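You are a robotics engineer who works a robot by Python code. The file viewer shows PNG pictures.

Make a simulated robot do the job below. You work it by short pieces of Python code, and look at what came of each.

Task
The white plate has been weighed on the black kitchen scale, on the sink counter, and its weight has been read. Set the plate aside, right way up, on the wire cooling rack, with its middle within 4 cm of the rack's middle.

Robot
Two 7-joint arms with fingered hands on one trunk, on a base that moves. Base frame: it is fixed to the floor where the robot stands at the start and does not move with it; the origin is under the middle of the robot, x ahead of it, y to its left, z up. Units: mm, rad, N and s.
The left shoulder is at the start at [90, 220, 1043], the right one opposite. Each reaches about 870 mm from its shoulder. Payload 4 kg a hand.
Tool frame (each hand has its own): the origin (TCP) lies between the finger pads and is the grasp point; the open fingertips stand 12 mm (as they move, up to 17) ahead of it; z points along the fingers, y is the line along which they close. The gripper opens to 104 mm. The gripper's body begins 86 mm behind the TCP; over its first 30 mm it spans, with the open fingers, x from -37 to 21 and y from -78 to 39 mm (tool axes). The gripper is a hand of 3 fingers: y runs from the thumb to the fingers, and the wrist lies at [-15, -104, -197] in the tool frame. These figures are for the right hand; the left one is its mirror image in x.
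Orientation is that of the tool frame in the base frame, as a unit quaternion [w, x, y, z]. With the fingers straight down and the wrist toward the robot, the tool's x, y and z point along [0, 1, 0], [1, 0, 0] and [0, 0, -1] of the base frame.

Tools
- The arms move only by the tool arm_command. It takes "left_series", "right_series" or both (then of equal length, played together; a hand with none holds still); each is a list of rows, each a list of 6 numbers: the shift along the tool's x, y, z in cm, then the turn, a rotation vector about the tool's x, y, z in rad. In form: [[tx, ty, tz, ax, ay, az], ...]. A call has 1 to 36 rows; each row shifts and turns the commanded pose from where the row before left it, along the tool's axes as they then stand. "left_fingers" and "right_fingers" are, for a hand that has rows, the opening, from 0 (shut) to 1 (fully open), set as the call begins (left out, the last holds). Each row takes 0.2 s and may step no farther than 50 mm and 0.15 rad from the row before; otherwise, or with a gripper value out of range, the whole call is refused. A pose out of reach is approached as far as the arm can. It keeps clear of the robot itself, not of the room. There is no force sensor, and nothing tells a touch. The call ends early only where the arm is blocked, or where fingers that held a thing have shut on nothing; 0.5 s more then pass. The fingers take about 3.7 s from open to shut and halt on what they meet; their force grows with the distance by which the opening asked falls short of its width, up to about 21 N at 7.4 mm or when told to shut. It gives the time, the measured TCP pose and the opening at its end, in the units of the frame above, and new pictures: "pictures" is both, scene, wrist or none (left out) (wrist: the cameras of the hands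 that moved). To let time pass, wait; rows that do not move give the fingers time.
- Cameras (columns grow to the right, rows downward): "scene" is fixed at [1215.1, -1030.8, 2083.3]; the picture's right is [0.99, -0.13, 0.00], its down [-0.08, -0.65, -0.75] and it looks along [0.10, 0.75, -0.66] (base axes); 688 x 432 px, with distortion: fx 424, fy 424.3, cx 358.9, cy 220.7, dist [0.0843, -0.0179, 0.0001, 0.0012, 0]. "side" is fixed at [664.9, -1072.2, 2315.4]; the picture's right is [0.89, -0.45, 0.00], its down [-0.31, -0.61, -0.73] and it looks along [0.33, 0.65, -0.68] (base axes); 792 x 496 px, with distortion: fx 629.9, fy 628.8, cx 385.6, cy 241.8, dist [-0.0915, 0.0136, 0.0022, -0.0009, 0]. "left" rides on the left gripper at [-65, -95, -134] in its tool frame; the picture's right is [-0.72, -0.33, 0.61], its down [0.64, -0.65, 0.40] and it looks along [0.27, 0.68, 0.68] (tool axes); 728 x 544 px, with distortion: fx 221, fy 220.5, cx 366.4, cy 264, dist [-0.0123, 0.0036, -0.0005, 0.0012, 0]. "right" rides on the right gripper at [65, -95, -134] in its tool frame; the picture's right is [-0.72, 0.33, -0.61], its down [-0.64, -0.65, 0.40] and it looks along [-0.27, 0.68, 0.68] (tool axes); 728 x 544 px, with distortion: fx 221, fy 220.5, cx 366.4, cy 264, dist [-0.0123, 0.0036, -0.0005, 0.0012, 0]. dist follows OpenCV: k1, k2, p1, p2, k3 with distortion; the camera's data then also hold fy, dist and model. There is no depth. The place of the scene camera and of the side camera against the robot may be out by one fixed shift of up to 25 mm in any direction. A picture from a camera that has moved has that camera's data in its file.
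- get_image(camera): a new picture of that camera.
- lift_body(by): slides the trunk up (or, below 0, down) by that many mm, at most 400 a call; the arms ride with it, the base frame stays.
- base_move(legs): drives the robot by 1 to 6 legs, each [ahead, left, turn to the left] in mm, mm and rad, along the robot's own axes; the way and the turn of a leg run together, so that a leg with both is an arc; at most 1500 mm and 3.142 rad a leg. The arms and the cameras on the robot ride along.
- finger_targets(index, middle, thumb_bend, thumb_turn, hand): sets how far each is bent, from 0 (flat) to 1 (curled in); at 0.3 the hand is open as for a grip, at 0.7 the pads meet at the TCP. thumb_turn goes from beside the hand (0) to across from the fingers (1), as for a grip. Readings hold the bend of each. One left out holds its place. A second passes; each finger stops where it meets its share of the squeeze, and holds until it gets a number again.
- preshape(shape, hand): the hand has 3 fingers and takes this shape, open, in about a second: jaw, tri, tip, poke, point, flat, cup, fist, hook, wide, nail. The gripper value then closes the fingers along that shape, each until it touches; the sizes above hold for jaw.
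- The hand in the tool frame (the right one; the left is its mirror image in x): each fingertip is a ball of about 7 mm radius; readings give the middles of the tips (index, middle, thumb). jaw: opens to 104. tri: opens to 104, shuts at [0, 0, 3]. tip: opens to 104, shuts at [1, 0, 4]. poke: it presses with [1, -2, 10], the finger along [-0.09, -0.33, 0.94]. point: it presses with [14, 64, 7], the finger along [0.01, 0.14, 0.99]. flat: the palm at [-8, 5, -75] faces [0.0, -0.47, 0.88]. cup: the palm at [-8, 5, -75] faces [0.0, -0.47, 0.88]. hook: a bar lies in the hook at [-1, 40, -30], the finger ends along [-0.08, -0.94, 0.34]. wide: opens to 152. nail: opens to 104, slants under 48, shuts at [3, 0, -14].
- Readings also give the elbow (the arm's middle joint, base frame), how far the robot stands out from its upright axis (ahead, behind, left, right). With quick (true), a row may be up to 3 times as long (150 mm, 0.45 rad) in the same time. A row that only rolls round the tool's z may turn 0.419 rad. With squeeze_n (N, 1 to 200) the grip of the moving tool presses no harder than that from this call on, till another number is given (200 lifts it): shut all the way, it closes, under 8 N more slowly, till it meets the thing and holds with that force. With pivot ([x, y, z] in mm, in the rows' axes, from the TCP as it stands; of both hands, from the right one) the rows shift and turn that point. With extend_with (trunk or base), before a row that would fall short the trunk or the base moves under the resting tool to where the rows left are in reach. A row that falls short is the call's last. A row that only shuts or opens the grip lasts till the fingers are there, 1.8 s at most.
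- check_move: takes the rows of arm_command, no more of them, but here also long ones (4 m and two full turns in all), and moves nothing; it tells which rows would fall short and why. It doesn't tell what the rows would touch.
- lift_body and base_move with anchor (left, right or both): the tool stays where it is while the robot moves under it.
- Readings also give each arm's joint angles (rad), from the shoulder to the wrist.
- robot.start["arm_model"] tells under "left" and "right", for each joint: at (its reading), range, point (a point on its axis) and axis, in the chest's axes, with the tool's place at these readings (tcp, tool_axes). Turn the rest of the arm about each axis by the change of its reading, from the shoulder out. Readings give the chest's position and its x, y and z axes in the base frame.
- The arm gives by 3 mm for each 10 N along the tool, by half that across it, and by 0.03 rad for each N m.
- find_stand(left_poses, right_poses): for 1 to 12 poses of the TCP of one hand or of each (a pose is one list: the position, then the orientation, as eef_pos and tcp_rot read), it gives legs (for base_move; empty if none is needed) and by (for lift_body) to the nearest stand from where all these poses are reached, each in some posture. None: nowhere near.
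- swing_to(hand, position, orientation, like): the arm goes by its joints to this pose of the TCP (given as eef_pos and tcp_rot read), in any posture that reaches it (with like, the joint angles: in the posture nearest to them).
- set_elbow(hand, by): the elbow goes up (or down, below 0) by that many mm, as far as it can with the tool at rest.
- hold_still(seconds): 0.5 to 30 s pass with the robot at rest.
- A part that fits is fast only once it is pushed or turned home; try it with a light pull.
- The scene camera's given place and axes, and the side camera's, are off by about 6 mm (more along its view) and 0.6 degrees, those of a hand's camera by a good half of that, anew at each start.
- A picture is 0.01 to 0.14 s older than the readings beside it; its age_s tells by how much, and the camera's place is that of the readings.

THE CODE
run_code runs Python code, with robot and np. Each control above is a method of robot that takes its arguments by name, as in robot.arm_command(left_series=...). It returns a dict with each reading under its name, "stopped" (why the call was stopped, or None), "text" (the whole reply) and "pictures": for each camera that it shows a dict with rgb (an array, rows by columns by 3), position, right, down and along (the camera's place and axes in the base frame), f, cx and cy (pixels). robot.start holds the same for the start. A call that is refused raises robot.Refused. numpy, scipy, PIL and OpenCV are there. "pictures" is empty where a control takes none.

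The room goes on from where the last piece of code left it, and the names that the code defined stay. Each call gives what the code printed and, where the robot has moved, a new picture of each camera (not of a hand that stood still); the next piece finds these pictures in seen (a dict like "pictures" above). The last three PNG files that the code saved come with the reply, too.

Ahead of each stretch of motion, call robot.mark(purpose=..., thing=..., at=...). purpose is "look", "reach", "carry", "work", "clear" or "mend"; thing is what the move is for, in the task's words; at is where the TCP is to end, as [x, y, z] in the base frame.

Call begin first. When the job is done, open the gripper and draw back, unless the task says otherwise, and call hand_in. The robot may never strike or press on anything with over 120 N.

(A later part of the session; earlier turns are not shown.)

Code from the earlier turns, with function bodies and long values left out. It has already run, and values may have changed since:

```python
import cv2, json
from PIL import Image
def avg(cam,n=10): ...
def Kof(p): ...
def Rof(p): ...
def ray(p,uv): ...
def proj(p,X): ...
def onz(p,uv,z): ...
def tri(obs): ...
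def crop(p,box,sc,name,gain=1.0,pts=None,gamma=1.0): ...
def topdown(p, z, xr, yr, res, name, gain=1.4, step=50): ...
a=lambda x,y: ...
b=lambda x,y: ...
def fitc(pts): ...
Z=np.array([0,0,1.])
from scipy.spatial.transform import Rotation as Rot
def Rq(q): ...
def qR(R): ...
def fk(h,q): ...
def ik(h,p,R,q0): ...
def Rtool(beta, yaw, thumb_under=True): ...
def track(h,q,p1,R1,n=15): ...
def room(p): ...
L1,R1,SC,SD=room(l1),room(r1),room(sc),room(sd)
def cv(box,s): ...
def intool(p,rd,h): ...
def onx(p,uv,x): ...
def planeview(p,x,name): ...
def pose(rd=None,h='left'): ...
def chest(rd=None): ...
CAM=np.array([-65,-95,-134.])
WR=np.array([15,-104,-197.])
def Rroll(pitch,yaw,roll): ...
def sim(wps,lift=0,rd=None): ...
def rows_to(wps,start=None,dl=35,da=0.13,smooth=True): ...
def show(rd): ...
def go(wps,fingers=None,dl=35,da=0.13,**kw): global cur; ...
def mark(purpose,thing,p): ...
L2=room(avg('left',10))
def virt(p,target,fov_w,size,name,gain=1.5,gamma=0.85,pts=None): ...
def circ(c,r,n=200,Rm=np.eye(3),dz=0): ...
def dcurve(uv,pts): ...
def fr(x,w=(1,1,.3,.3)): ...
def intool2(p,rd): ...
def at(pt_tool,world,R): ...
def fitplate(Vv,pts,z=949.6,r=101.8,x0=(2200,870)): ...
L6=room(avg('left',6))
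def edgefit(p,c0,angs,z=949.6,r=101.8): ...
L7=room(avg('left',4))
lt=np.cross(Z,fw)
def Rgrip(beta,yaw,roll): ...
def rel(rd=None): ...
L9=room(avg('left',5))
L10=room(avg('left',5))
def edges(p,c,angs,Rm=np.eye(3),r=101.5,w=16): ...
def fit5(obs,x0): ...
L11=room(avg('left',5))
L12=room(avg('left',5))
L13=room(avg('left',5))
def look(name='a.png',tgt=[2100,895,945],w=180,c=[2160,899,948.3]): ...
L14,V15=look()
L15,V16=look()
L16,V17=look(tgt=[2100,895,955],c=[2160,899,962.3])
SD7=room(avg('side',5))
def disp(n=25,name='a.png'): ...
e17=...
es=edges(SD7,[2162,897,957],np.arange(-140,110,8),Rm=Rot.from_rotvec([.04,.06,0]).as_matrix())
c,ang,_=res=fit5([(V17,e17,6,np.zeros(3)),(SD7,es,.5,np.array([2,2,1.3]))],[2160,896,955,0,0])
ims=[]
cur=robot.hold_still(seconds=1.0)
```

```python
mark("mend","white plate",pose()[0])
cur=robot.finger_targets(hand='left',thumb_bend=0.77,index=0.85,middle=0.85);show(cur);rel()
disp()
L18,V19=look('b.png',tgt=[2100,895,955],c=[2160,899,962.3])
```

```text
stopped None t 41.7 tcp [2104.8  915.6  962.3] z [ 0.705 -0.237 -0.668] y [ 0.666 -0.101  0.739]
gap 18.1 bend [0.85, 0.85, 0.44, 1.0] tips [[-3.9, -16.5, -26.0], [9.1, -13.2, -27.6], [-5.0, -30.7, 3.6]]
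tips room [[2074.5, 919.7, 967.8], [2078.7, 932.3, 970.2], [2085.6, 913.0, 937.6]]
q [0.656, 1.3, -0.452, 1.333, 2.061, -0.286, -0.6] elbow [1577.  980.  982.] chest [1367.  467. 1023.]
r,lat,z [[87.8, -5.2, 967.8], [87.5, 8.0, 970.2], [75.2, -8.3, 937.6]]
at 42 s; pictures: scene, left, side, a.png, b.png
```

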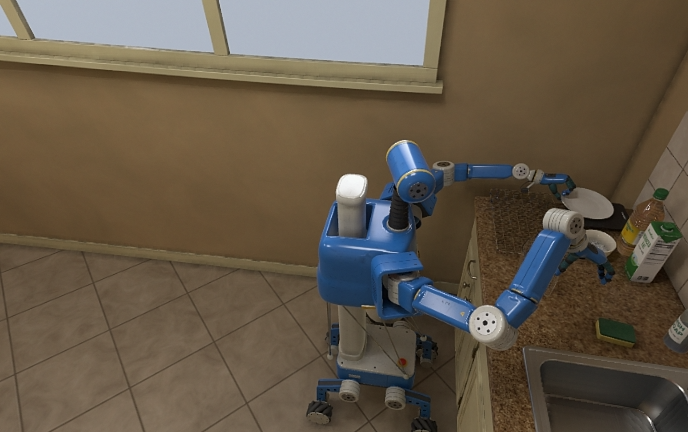

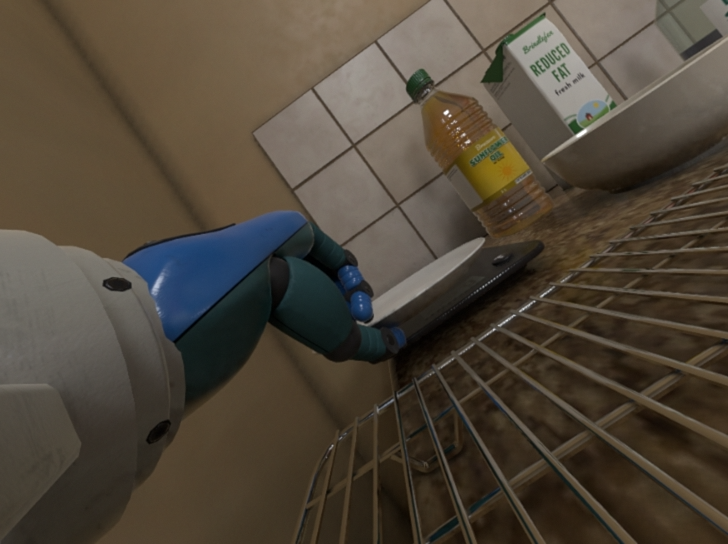

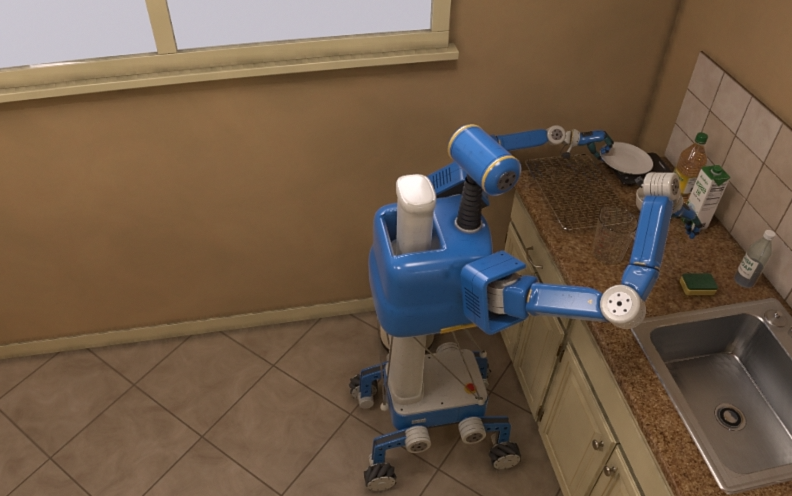

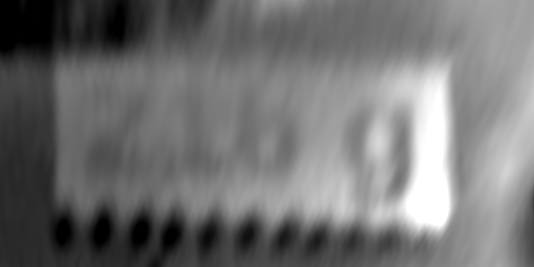

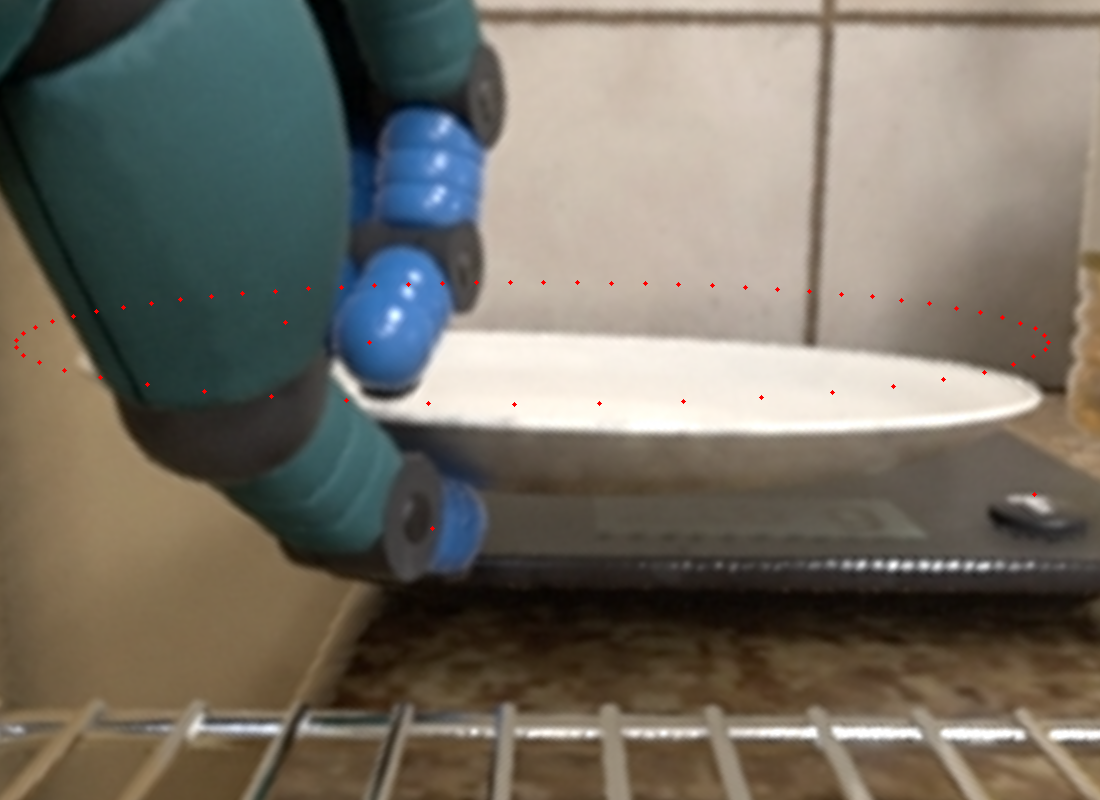

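```python
p,R=pose()
tw=p+R@np.array(cur['left_fingertips'][2])
tw2=tw-4*lt+[0,0,-2]
Rn=Rgrip(42,-7,-6)
mark("mend","white plate",at([0,-23,3],tw2,Rn))
go([(at([0,-31.5,3],tw2,Rn),Rn)],fingers=0.45,da=0.03);rel()
L19,V20=look('a.png',tgt=[2100,895,955],c=[2160,896,951])
```

```text
6 rows
stopped None t 43.5 tcp [2103.7  911.1  960.1] z [ 0.74  -0.109 -0.663] y [0.669 0.024 0.743]
gap 47.2 bend [0.52, 0.52, 0.52, 1.0] tips [[-6.4, 29.4, 3.7], [11.6, 31.1, 4.3], [0.7, -30.6, 3.6]]
tips room [[2125.7, 905.1, 980.1], [2128.5, 922.9, 979.3], [2086.0, 910.7, 934.9]]
q [1.346, 1.553, -1.566, 1.527, 2.379, 0.241, -0.456] elbow [1577.  981. 1099.] chest [1367.  467. 1023.]
r,lat,z [[34.6, -4.2, 980.1], [37.2, 13.6, 979.3], [74.2, -10.5, 934.9]]
at 43 s; pictures: scene, left, side, a.png
```

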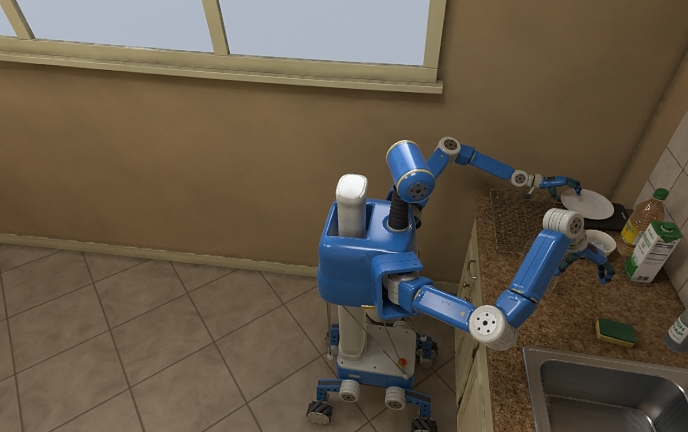

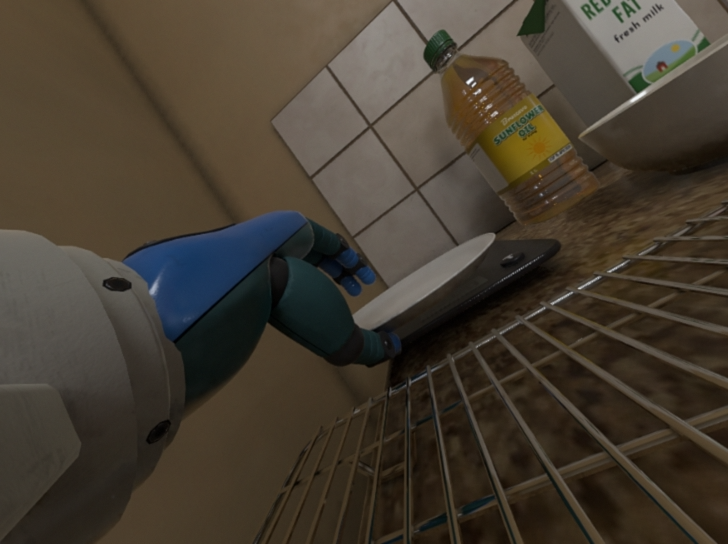

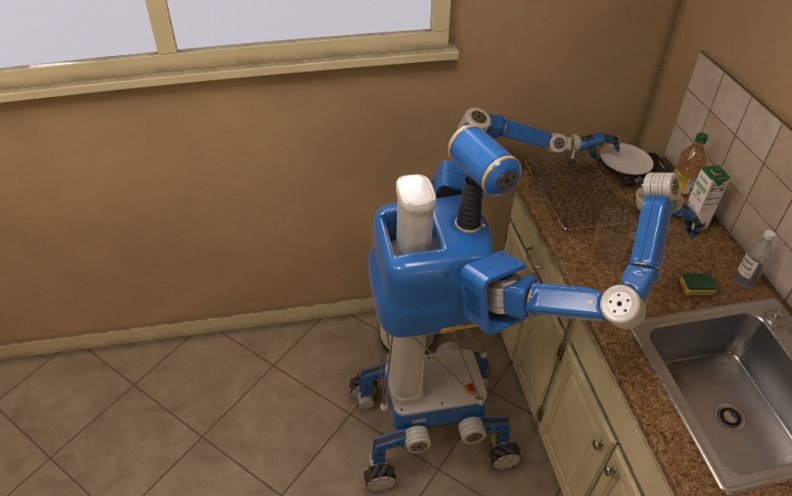

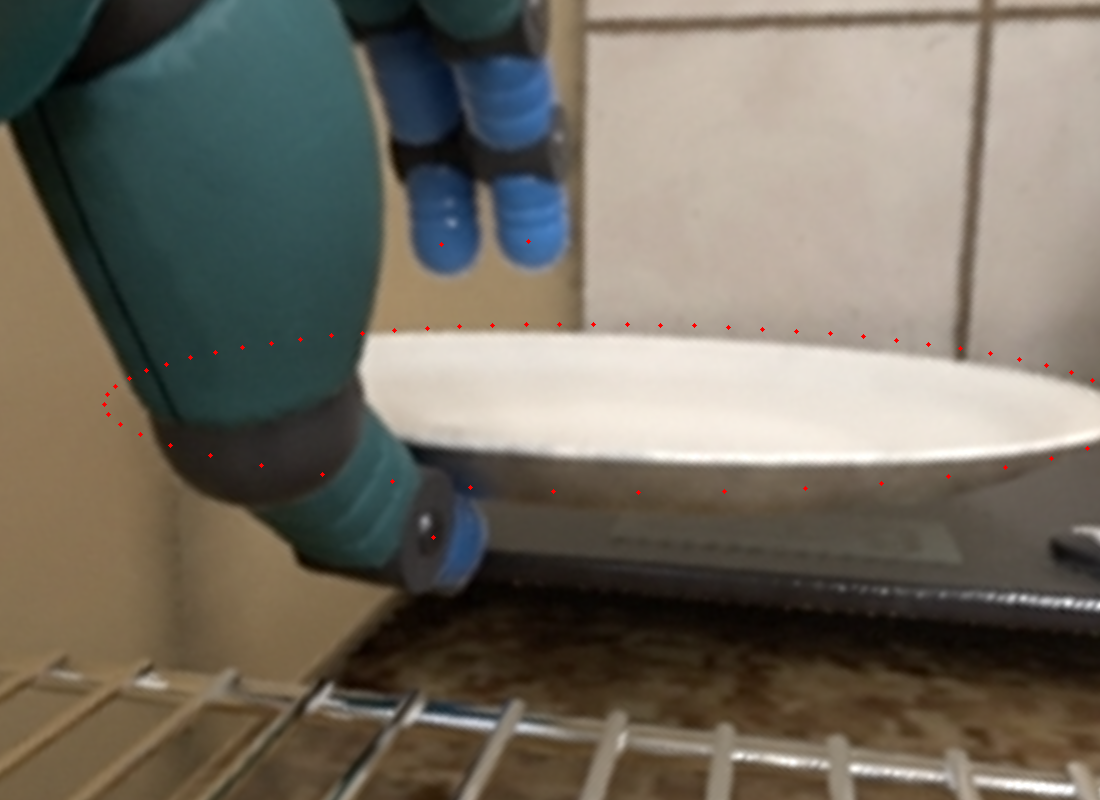

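```python
e20=np.array([(380,332),(500,332),(650,335),(800,343),(900,352),(1000,366),(1090,389),(1090,437),(1000,454),(900,464),(750,466),(600,461),(500,454),(420,447)],float)
SD8=room(avg('side',5));SC8=room(avg('scene',8))
es=edges(SD8,[2162,897,953],np.arange(-140,110,8),Rm=Rot.from_rotvec([.02,.05,0]).as_matrix())
c,ang,_=res=fit5([(V20,e20,6,np.zeros(3)),(SD8,es,.5,np.array([2,2,1.3]))],[2160,896,955,0,0]);print(res)
Rp=Rot.from_rotvec(np.radians([*ang,0])).as_matrix()
p,R=pose()
def inplate(pt):
    q=Rp.T@(R@np.array(pt)+p-c);return np.array([np.hypot(q[0],q[1]),q[2]+948.3]).round(1)
LT19=intool2(L19,cur)
for t in cur['left_fingertips']: print(inplate(t))
for t in [(0.5,-38,-13),(0.5,-40,-28),(0,-42,-50)]: print(t,inplate(t),(proj(LT19,t)-[290,255]+.5)*8)
print('COM tool',R.T@(c-[0,0,10]-p))
crop(L19,(290,255,420,385),8,'b.png',2.8,gamma=.75)
disp()
planeview(intool2(SC8,cur),0,'c.png')
```

```text
(array([2164.8,  895.6,  950.4]), array([0.6, 1.9]), np.float64(0.8))
[ 41.2 976.6]
[ 46.4 975.7]
[ 79.7 930.1]
(0.5, -38, -13) [ 97.1 935. ] [[720.201 766.792]]
(0.5, -40, -28) [109.9 943. ] [[611.439 763.716]]
(0, -42, -50) [128.1 955.6] [[412.749 740.15 ]]
COM tool [-9.64  25.855 59.992]
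at 43 s; pictures: b.png, a.png, c.png
```

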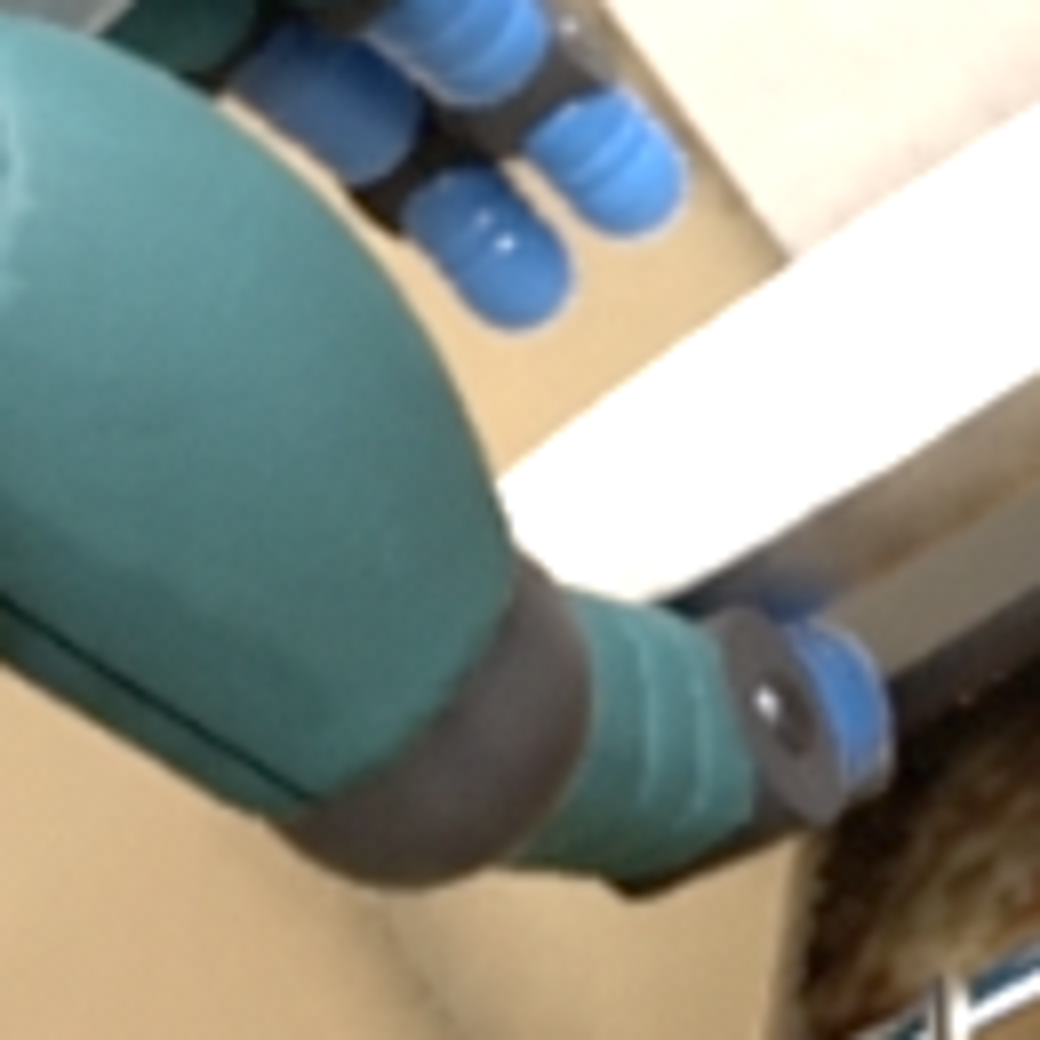

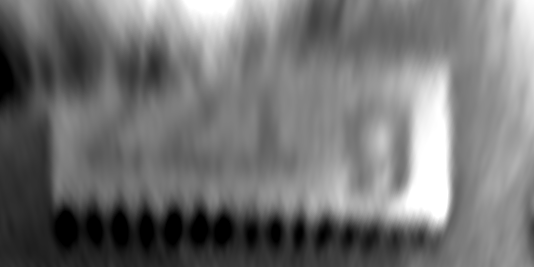

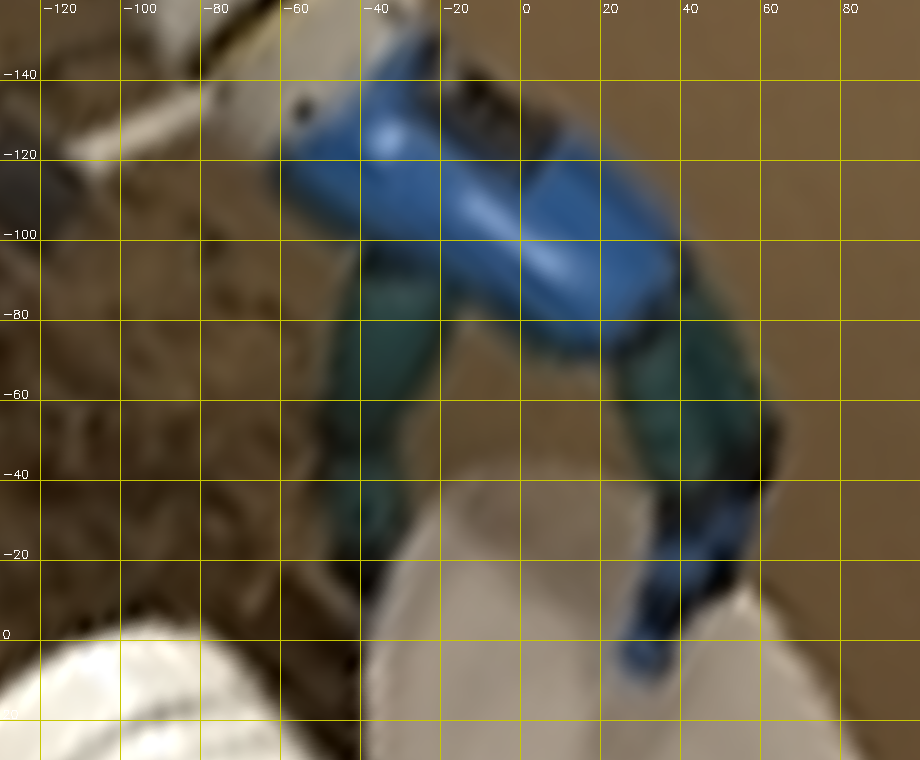

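```python
p,R=pose()
g4=at([0.3,-24.2,3],[2092.3,910,928.6],R)
mark("mend","white plate",g4)
go([(g4,R)],dl=6);rel()
cur=robot.arm_command(left_series=[[0]*6],left_fingers=0.31);show(cur);rel()
cur=robot.finger_targets(hand='left',index=0.83,middle=0.835);show(cur);rel()
L20,V21=look('b.png',tgt=[2110,890,950],w=200,c=[2165,895.6,948.3]);rd20=cur
disp()
```

```text
2 rows
stopped None t 44.6 tcp [2106.7  911.   949.5] z [ 0.74  -0.111 -0.663] y [0.669 0.023 0.743]
gap 46.8 bend [0.52, 0.52, 0.53, 1.0] tips [[-6.4, 29.4, 3.7], [11.6, 31.1, 4.3], [-0.4, -30.8, 3.2]]
tips room [[2128.6, 905.0, 969.5], [2131.4, 922.8, 968.7], [2088.4, 909.6, 924.5]]
q [1.309, 1.534, -1.543, 1.511, 2.339, 0.251, -0.428] elbow [1580.  977. 1094.] chest [1367.  467. 1023.]
r,lat,z [[31.7, -3.5, 969.5], [34.3, 14.4, 968.7], [71.6, -10.8, 924.5]]
stopped None t 45.9 tcp [2106.8  911.3  949.1] z [ 0.739 -0.108 -0.665] y [0.67  0.025 0.742]
gap 31.1 bend [0.58, 0.58, 0.57, 1.0] tips [[-6.0, 22.0, 3.7], [10.8, 21.9, 4.0], [-0.1, -26.8, 3.4]]
tips room [[2123.9, 905.5, 963.5], [2125.1, 922.1, 961.7], [2091.3, 910.2, 927.0]]
q [1.311, 1.534, -1.545, 1.511, 2.34, 0.25, -0.428] elbow [1580.  977. 1094.] chest [1367.  467. 1023.]
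r,lat,z [[36.4, -4.4, 963.5], [40.1, 11.9, 961.7], [68.9, -9.4, 927.0]]
stopped None t 47.3 tcp [2107.7  909.2  950.7] z [ 0.739 -0.11  -0.665] y [0.671 0.024 0.741]
gap 8.5 bend [0.79, 0.81, 0.58, 1.0] tips [[-6.0, -11.1, -13.4], [9.2, -10.3, -18.8], [0.4, -27.8, 2.2]]
tips room [[2090.0, 904.4, 951.9], [2087.5, 920.1, 954.7], [2090.7, 908.7, 928.6]]
q [1.312, 1.534, -1.546, 1.51, 2.342, 0.248, -0.429] elbow [1580.  977. 1094.] chest [1367.  467. 1023.]
r,lat,z [[68.5, -15.3, 951.9], [75.5, -1.0, 954.7], [69.1, -11.0, 928.6]]
at 47 s; pictures: scene, left, side, b.png, a.png
```

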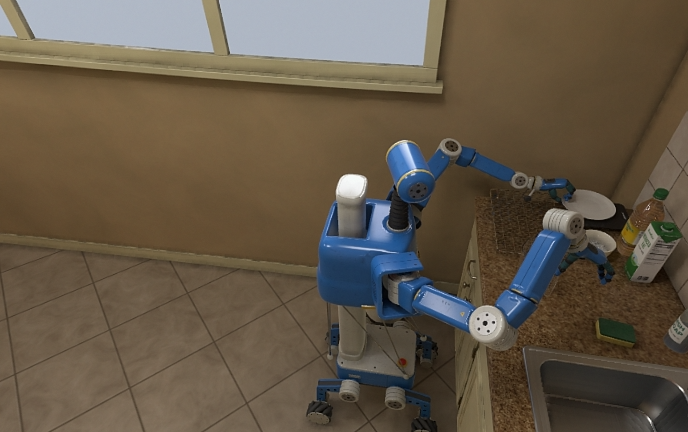

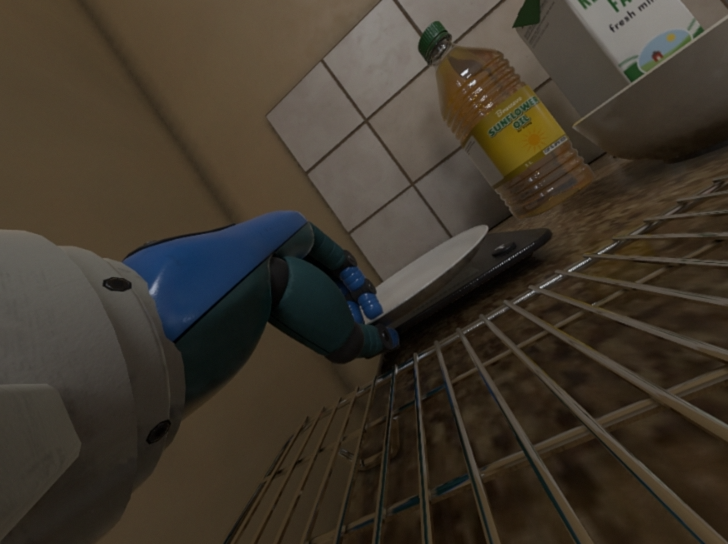

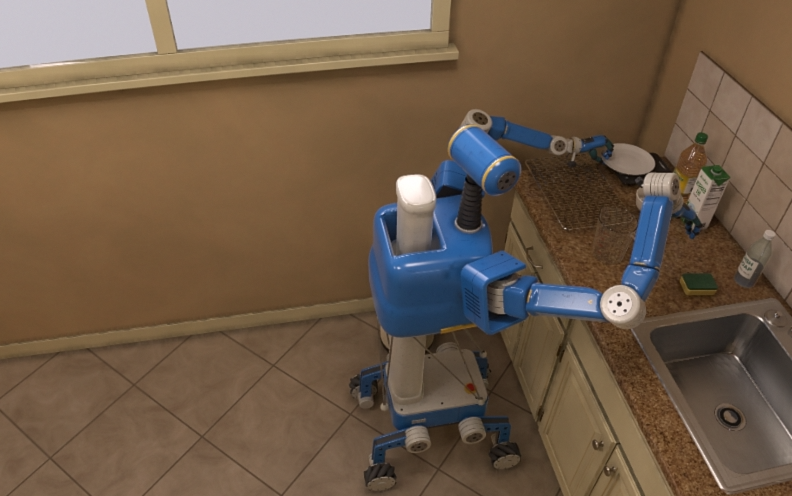

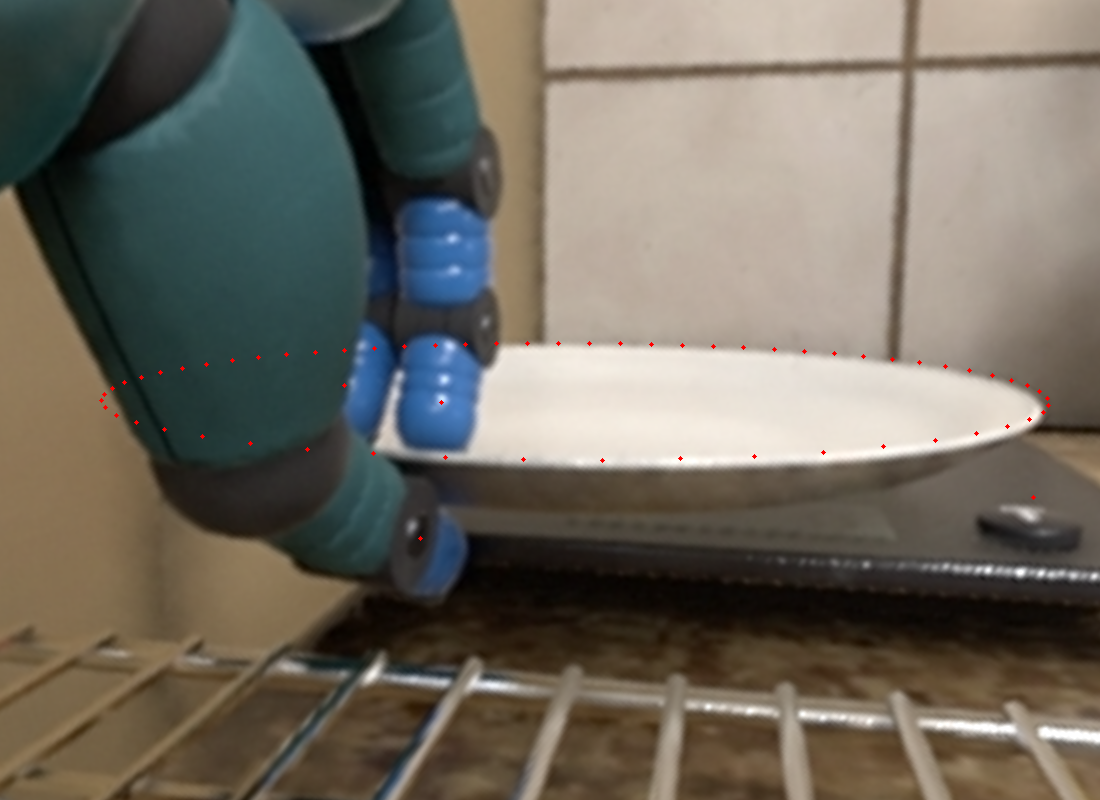

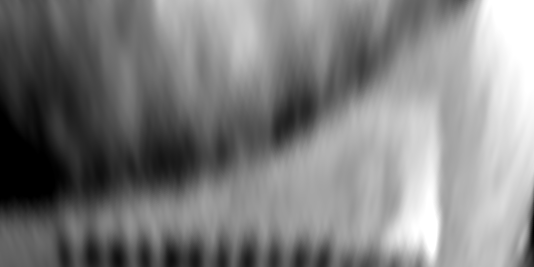

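```python
YAW=-7
fw=np.array([np.cos(np.radians(YAW)),np.sin(np.radians(YAW)),0]);lt=np.cross(Z,fw);PC=np.array([2165,896.,0])
p,R=pose()
mark("carry","white plate",[1872,800,960])
go([(p+[-2,0,14],R)],dl=4);rel()
L21,V22=look('b.png',tgt=[2110,890,955],w=200,c=[2163,895.6,962.3]);rd21=cur
disp()
```

```text
4 rows
stopped None t 48.6 tcp [2104.6  910.2  964. ] z [ 0.739 -0.108 -0.665] y [0.67  0.025 0.742]
gap 13.9 bend [0.83, 0.83, 0.45, 1.0] tips [[-3.2, -15.7, -20.6], [8.8, -12.1, -24.3], [0.0, -28.8, 2.9]]
tips room [[2078.6, 908.9, 966.3], [2079.1, 921.3, 970.4], [2087.4, 909.2, 940.7]]
q [1.358, 1.553, -1.573, 1.524, 2.391, 0.232, -0.464] elbow [1579.  978. 1100.] chest [1367.  467. 1023.]
r,lat,z [[87.3, 2.2, 966.3], [88.4, 14.6, 970.4], [78.6, 3.6, 940.7]]
at 49 s; pictures: scene, left, side, b.png, a.png
```

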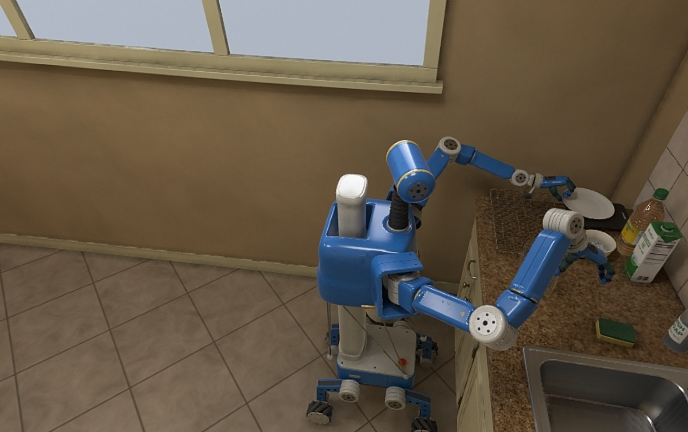

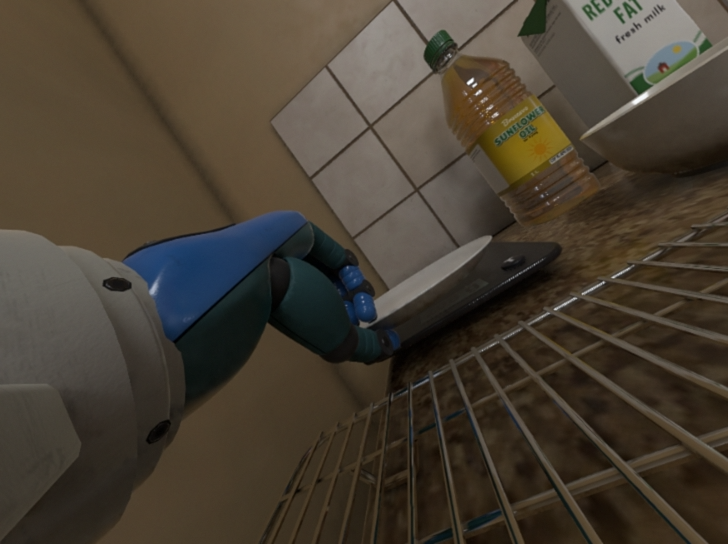

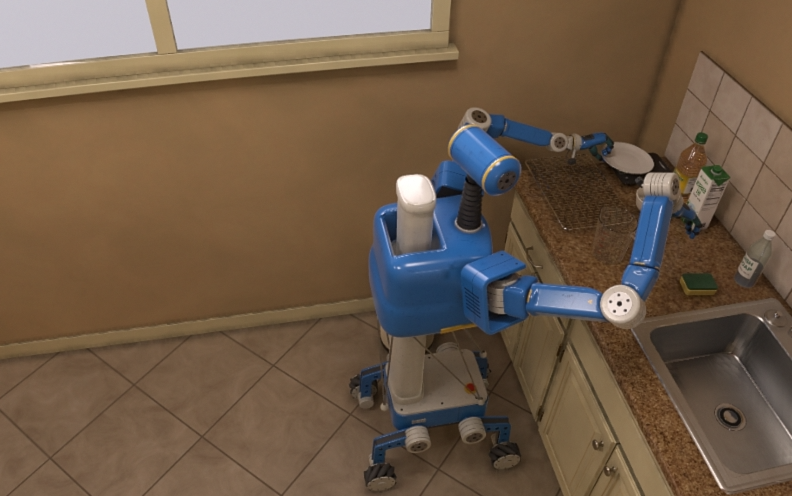

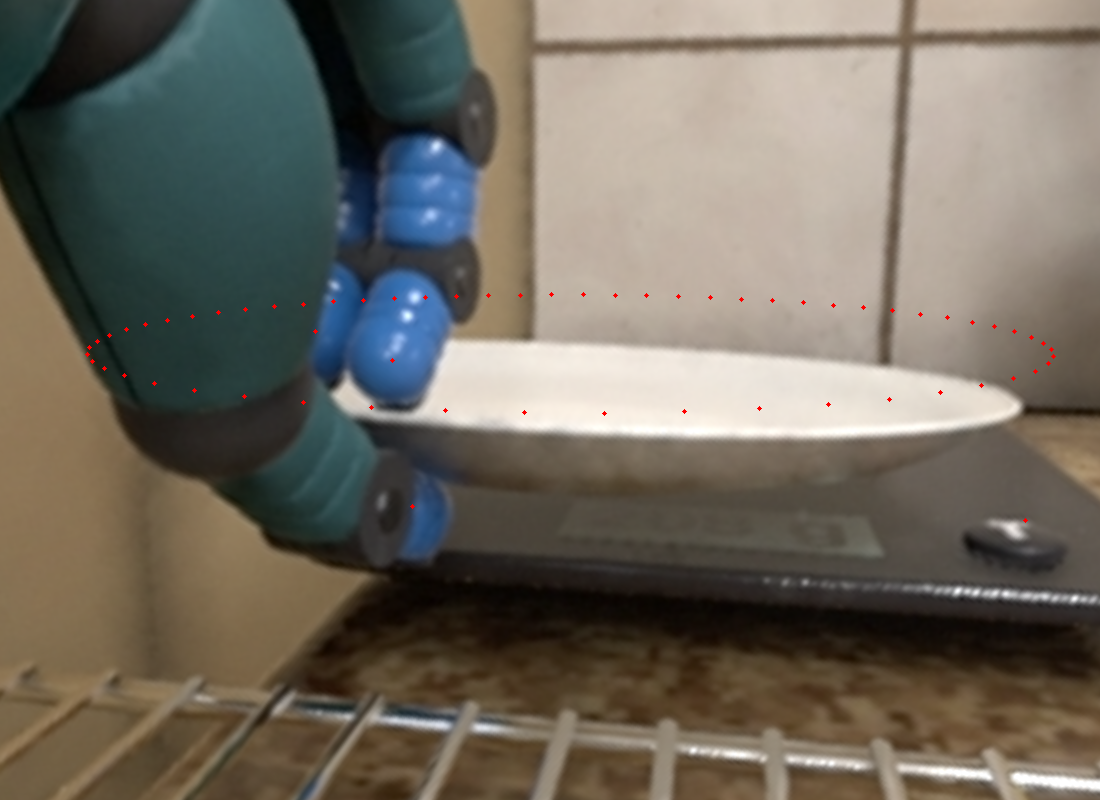

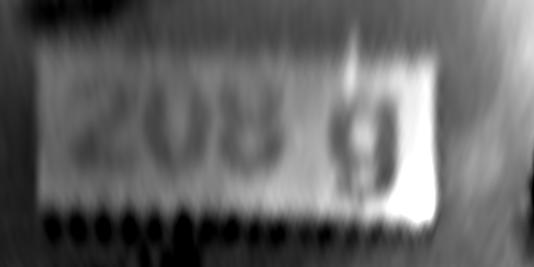

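```python
def fitnow(Vv,e,c0,a0=(0.02,.07)):
    global c,Rp
    s=room(avg('side',5))
    es=edges(s,np.array(c0)+[2,2,1.3],np.arange(-140,110,8),Rm=Rot.from_rotvec([*a0,0]).as_matrix())
    c,ang,_=res=fit5([(Vv,np.array(e,float),6,np.zeros(3)),(s,es,.5,np.array([2,2,1.3]))],[*c0,*a0]);print(res)
    Rp=Rot.from_rotvec(np.radians([*ang,0])).as_matrix()
    print('foot low',circ(c,47,Rm=Rp,dz=-20)[:,2].min().round(1))
    p,R=pose()
    for t in cur['left_fingertips']:
        q=Rp.T@(R@np.array(t)+p-c);print(np.array([np.hypot(q[0],q[1]),q[2]+948.3,np.degrees(np.arctan2(q[1],-q[0]))]).round(1))
fitnow(V22,[(460,339),(600,344),(750,353),(880,366),(970,383),(1024,406),(980,425),(900,434),(750,438),(600,436),(500,431),(400,423)],[2165,896,953])
p,R=pose();TT=np.array(cur['left_fingertips'][2]);tw=p+R@TT
Rn=Rgrip(35,-7,-6)
go([(at(TT,tw+[-3,-3,10],Rn),Rn)],da=0.03);rel()
L22,V23=look('b.png',tgt=[2110,890,960],w=200,c=[2163,895.6,962.3]);rd22=cur
disp()
```

```text
(array([2169.1,  897.9,  951.5]), array([1.2, 3.8]), np.float64(0.87))
foot low 928.3
[ 91.9 956.9   7. ]
[ 94.1 960.7  14.6]
[ 81.5 931.9   7.8]
4 rows
stopped None t 49.9 tcp [2099.   905.7  975.9] z [ 0.807 -0.126 -0.577] y [0.584 0.03  0.811]
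gap 14.4 bend [0.83, 0.83, 0.43, 1.0] tips [[-4.8, -14.6, -20.7], [8.8, -12.1, -24.3], [0.9, -30.0, 2.5]]
tips room [[2073.3, 903.1, 976.5], [2073.0, 917.1, 979.2], [2083.5, 905.4, 950.0]]
q [1.241, 1.571, -1.457, 1.567, 2.211, 0.344, -0.326] elbow [1566.  983. 1094.] chest [1367.  467. 1023.]
r,lat,z [[91.9, -4.1, 976.5], [93.9, 9.8, 979.2], [82.0, -0.6, 950.0]]
at 50 s; pictures: scene, left, side, b.png, a.png
```

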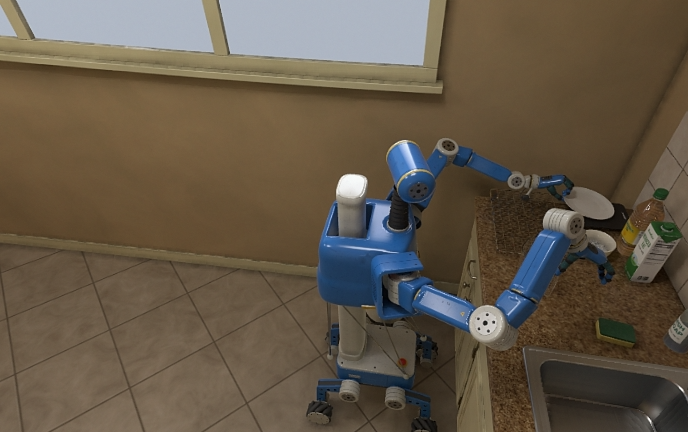

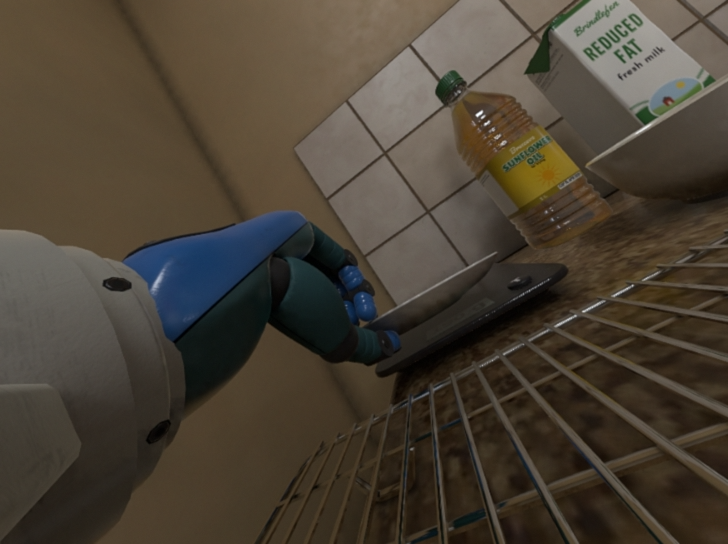

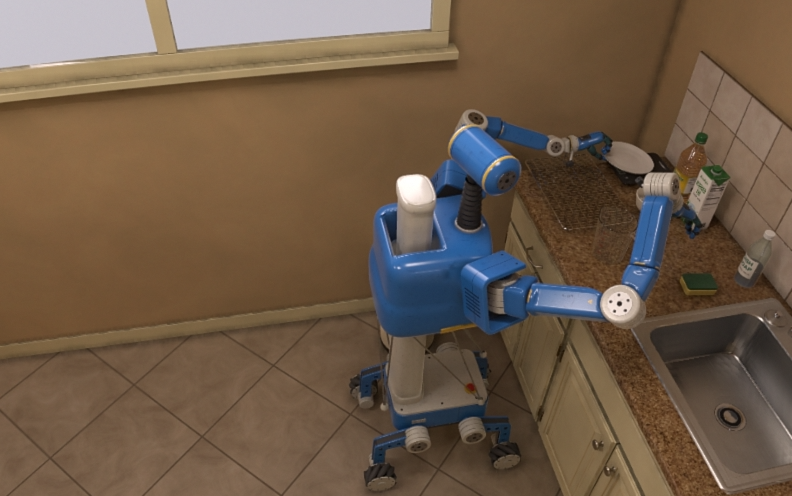

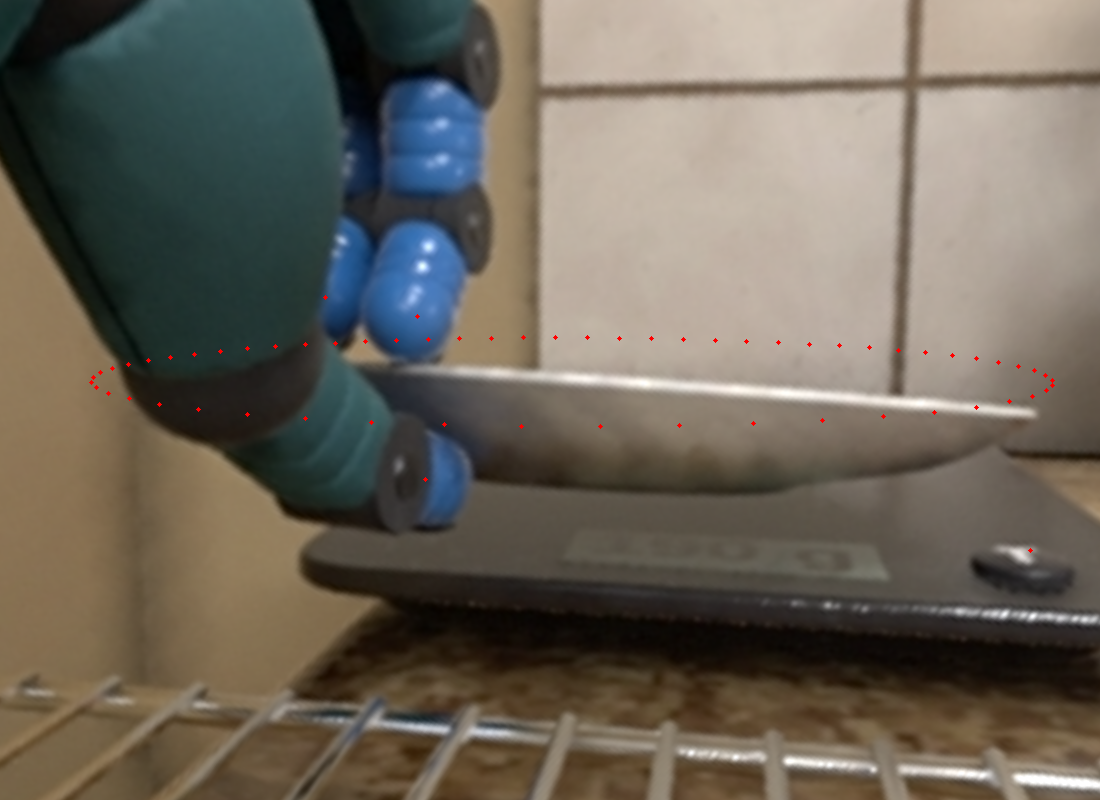

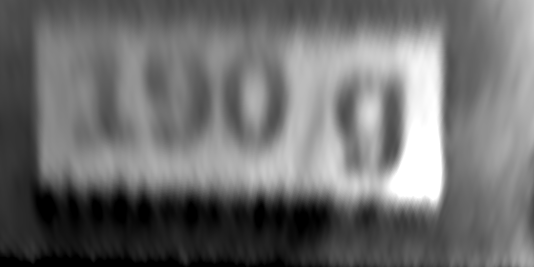

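```python
fitnow(V23,[(1036,413),(900,399),(900,408),(750,386),(750,396),(600,374),(600,385),(450,366),(450,376)],[2166,895,955],(0.03,.13))
```

```text
(array([2167.9,  894.1,  956. ]), array([1.5, 7.2]), np.float64(0.95))
foot low 930.1
[ 96.9 956.5   5.6]
[ 99.8 958.9  13.6]
[ 83.7 931.5   7.6]
at 50 s; pictures: none, as the robot has not moved
```

```python
p,R=pose();tw=p+R@np.array(cur['left_fingertips'][2])
tw2=tw+[-4,-2,2]
e=at([0,-9,3],tw2,R)
mark("mend","white plate",e)
cur=robot.arm_command(left_series=[[0]*6],left_fingers=0.42);show(cur);rel()
go([(e,R)],fingers=0.0,dl=2.8);rel()
L23,V24=look('b.png',tgt=[2110,890,960],w=200,c=[2163,895.6,962.3]);rd23=cur
disp()
```

```text
stopped None t 50.7 tcp [2098.9  905.8  976.2] z [ 0.807 -0.126 -0.577] y [0.584 0.03  0.811]
gap 42.8 bend [0.82, 0.83, 0.42, 1.0] tips [[-5.3, -13.0, -19.7], [8.8, -11.2, -22.6], [1.1, -32.1, 4.1]]
tips room [[2075.0, 902.6, 977.5], [2074.9, 917.0, 979.3], [2083.6, 905.4, 947.7]]
q [1.241, 1.571, -1.457, 1.567, 2.211, 0.344, -0.326] elbow [1571.  983. 1089.] chest [1367.  467. 1023.]
r,lat,z [[90.2, -4.4, 977.5], [92.0, 9.9, 979.3], [82.0, -0.6, 947.7]]
9 rows
stopped None t 53.0 tcp [2082.3  904.1  960.7] z [ 0.807 -0.123 -0.577] y [0.584 0.029 0.811]
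gap 0.3 bend [0.73, 0.73, 0.62, 1.0] tips [[-5.0, -6.2, 1.0], [11.0, -2.8, 1.4], [-0.3, -16.2, 2.4]]
tips room [[2079.1, 898.8, 955.6], [2082.7, 914.8, 956.6], [2074.8, 903.0, 946.2]]
q [1.203, 1.604, -1.463, 1.632, 2.201, 0.396, -0.323] elbow [1560.  986. 1088.] chest [1367.  467. 1023.]
r,lat,z [[85.6, -7.7, 955.6], [83.9, 8.6, 956.6], [90.4, -4.0, 946.2]]
at 53 s; pictures: scene, left, side, b.png, a.png
```

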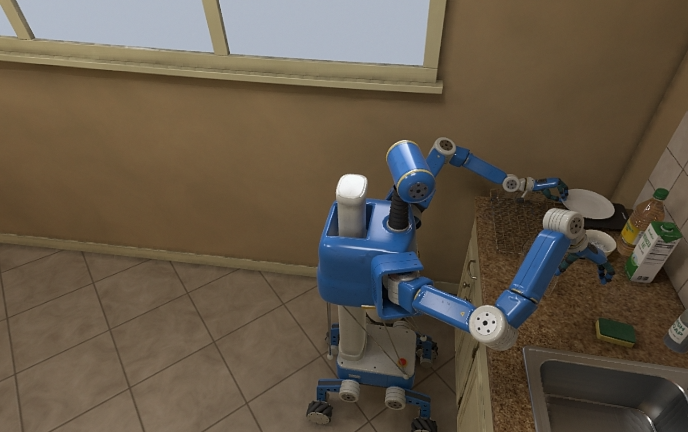

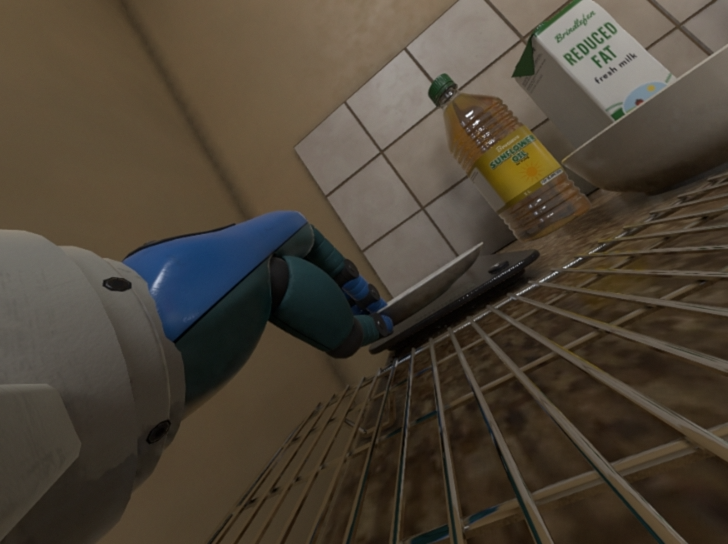

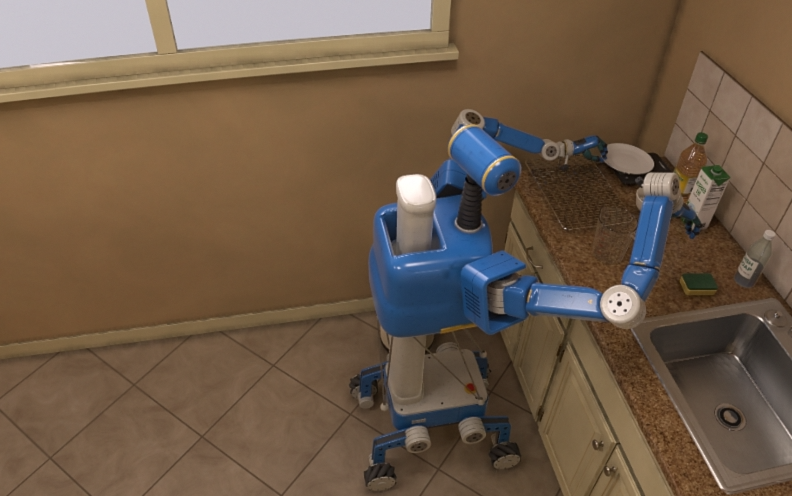

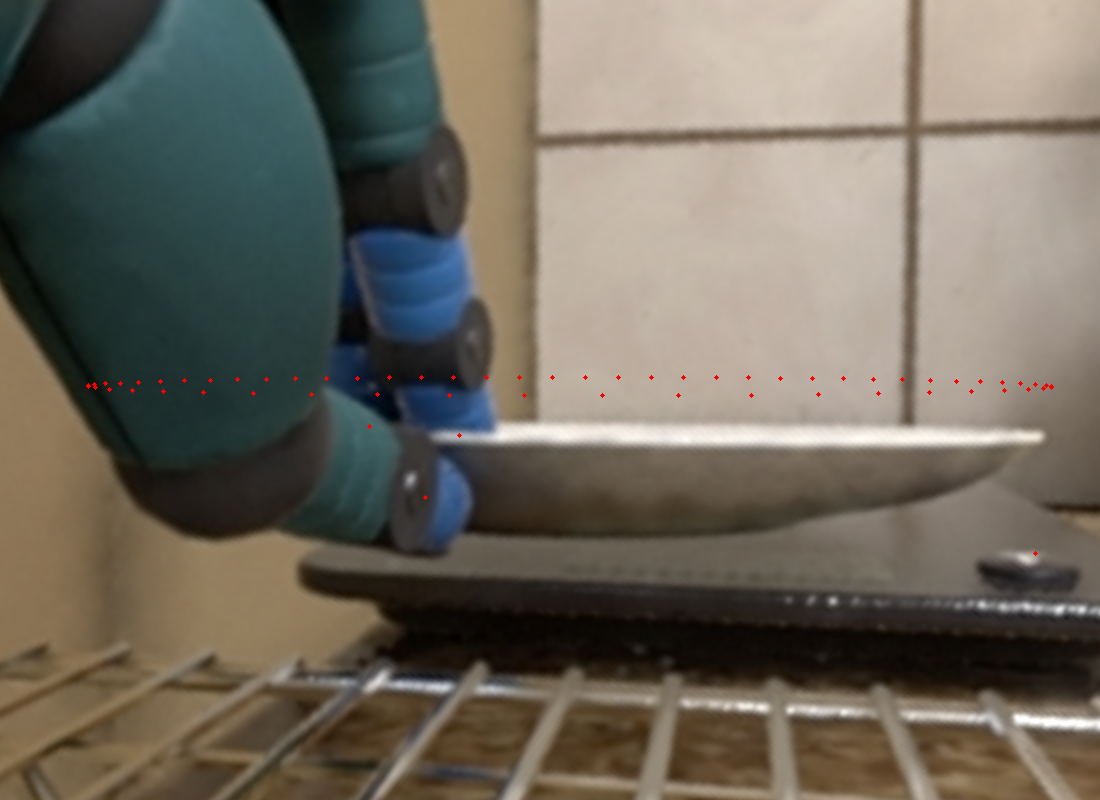

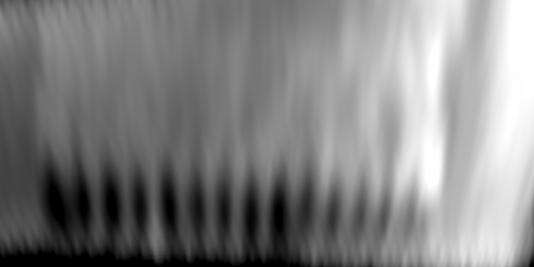

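```python
fitnow(V24,[(1045,437),(900,427),(900,447),(750,424),(750,447),(600,423),(600,447),(500,423),(460,446)],[2164,892,952],(0.01,.07))
crop(L23,(290,245,420,375),8,'b.png',2.8,gamma=.75)
SC9=room(avg('scene',8));SD9=room(avg('side',8))
crop(SC9,(510,160,630,230),10,'a.png',1.8)
crop(SD9,(540,115,670,190),9,'c.png',1.8)
p,R=pose();print(R@WR+p,R@CAM+p)
print((proj(intool2(L23,cur),cur['left_fingertips'])-[290,245]+.5)*8)
```

```text
(array([2168.6,  896. ,  950.6]), array([0. , 4.2]), np.float64(0.78))
foot low 927.2
[ 89.7 946.7   1.8]
[ 88.1 948.   12.3]
[ 93.5 937.    4.3]
[1863.774  940.263  988.612] [1913.222  853.404  967.15 ]
[[734.353 514.197]
 [604.172 582.783]
 [745.766 633.53 ]]
at 53 s; pictures: b.png, a.png, c.png
```

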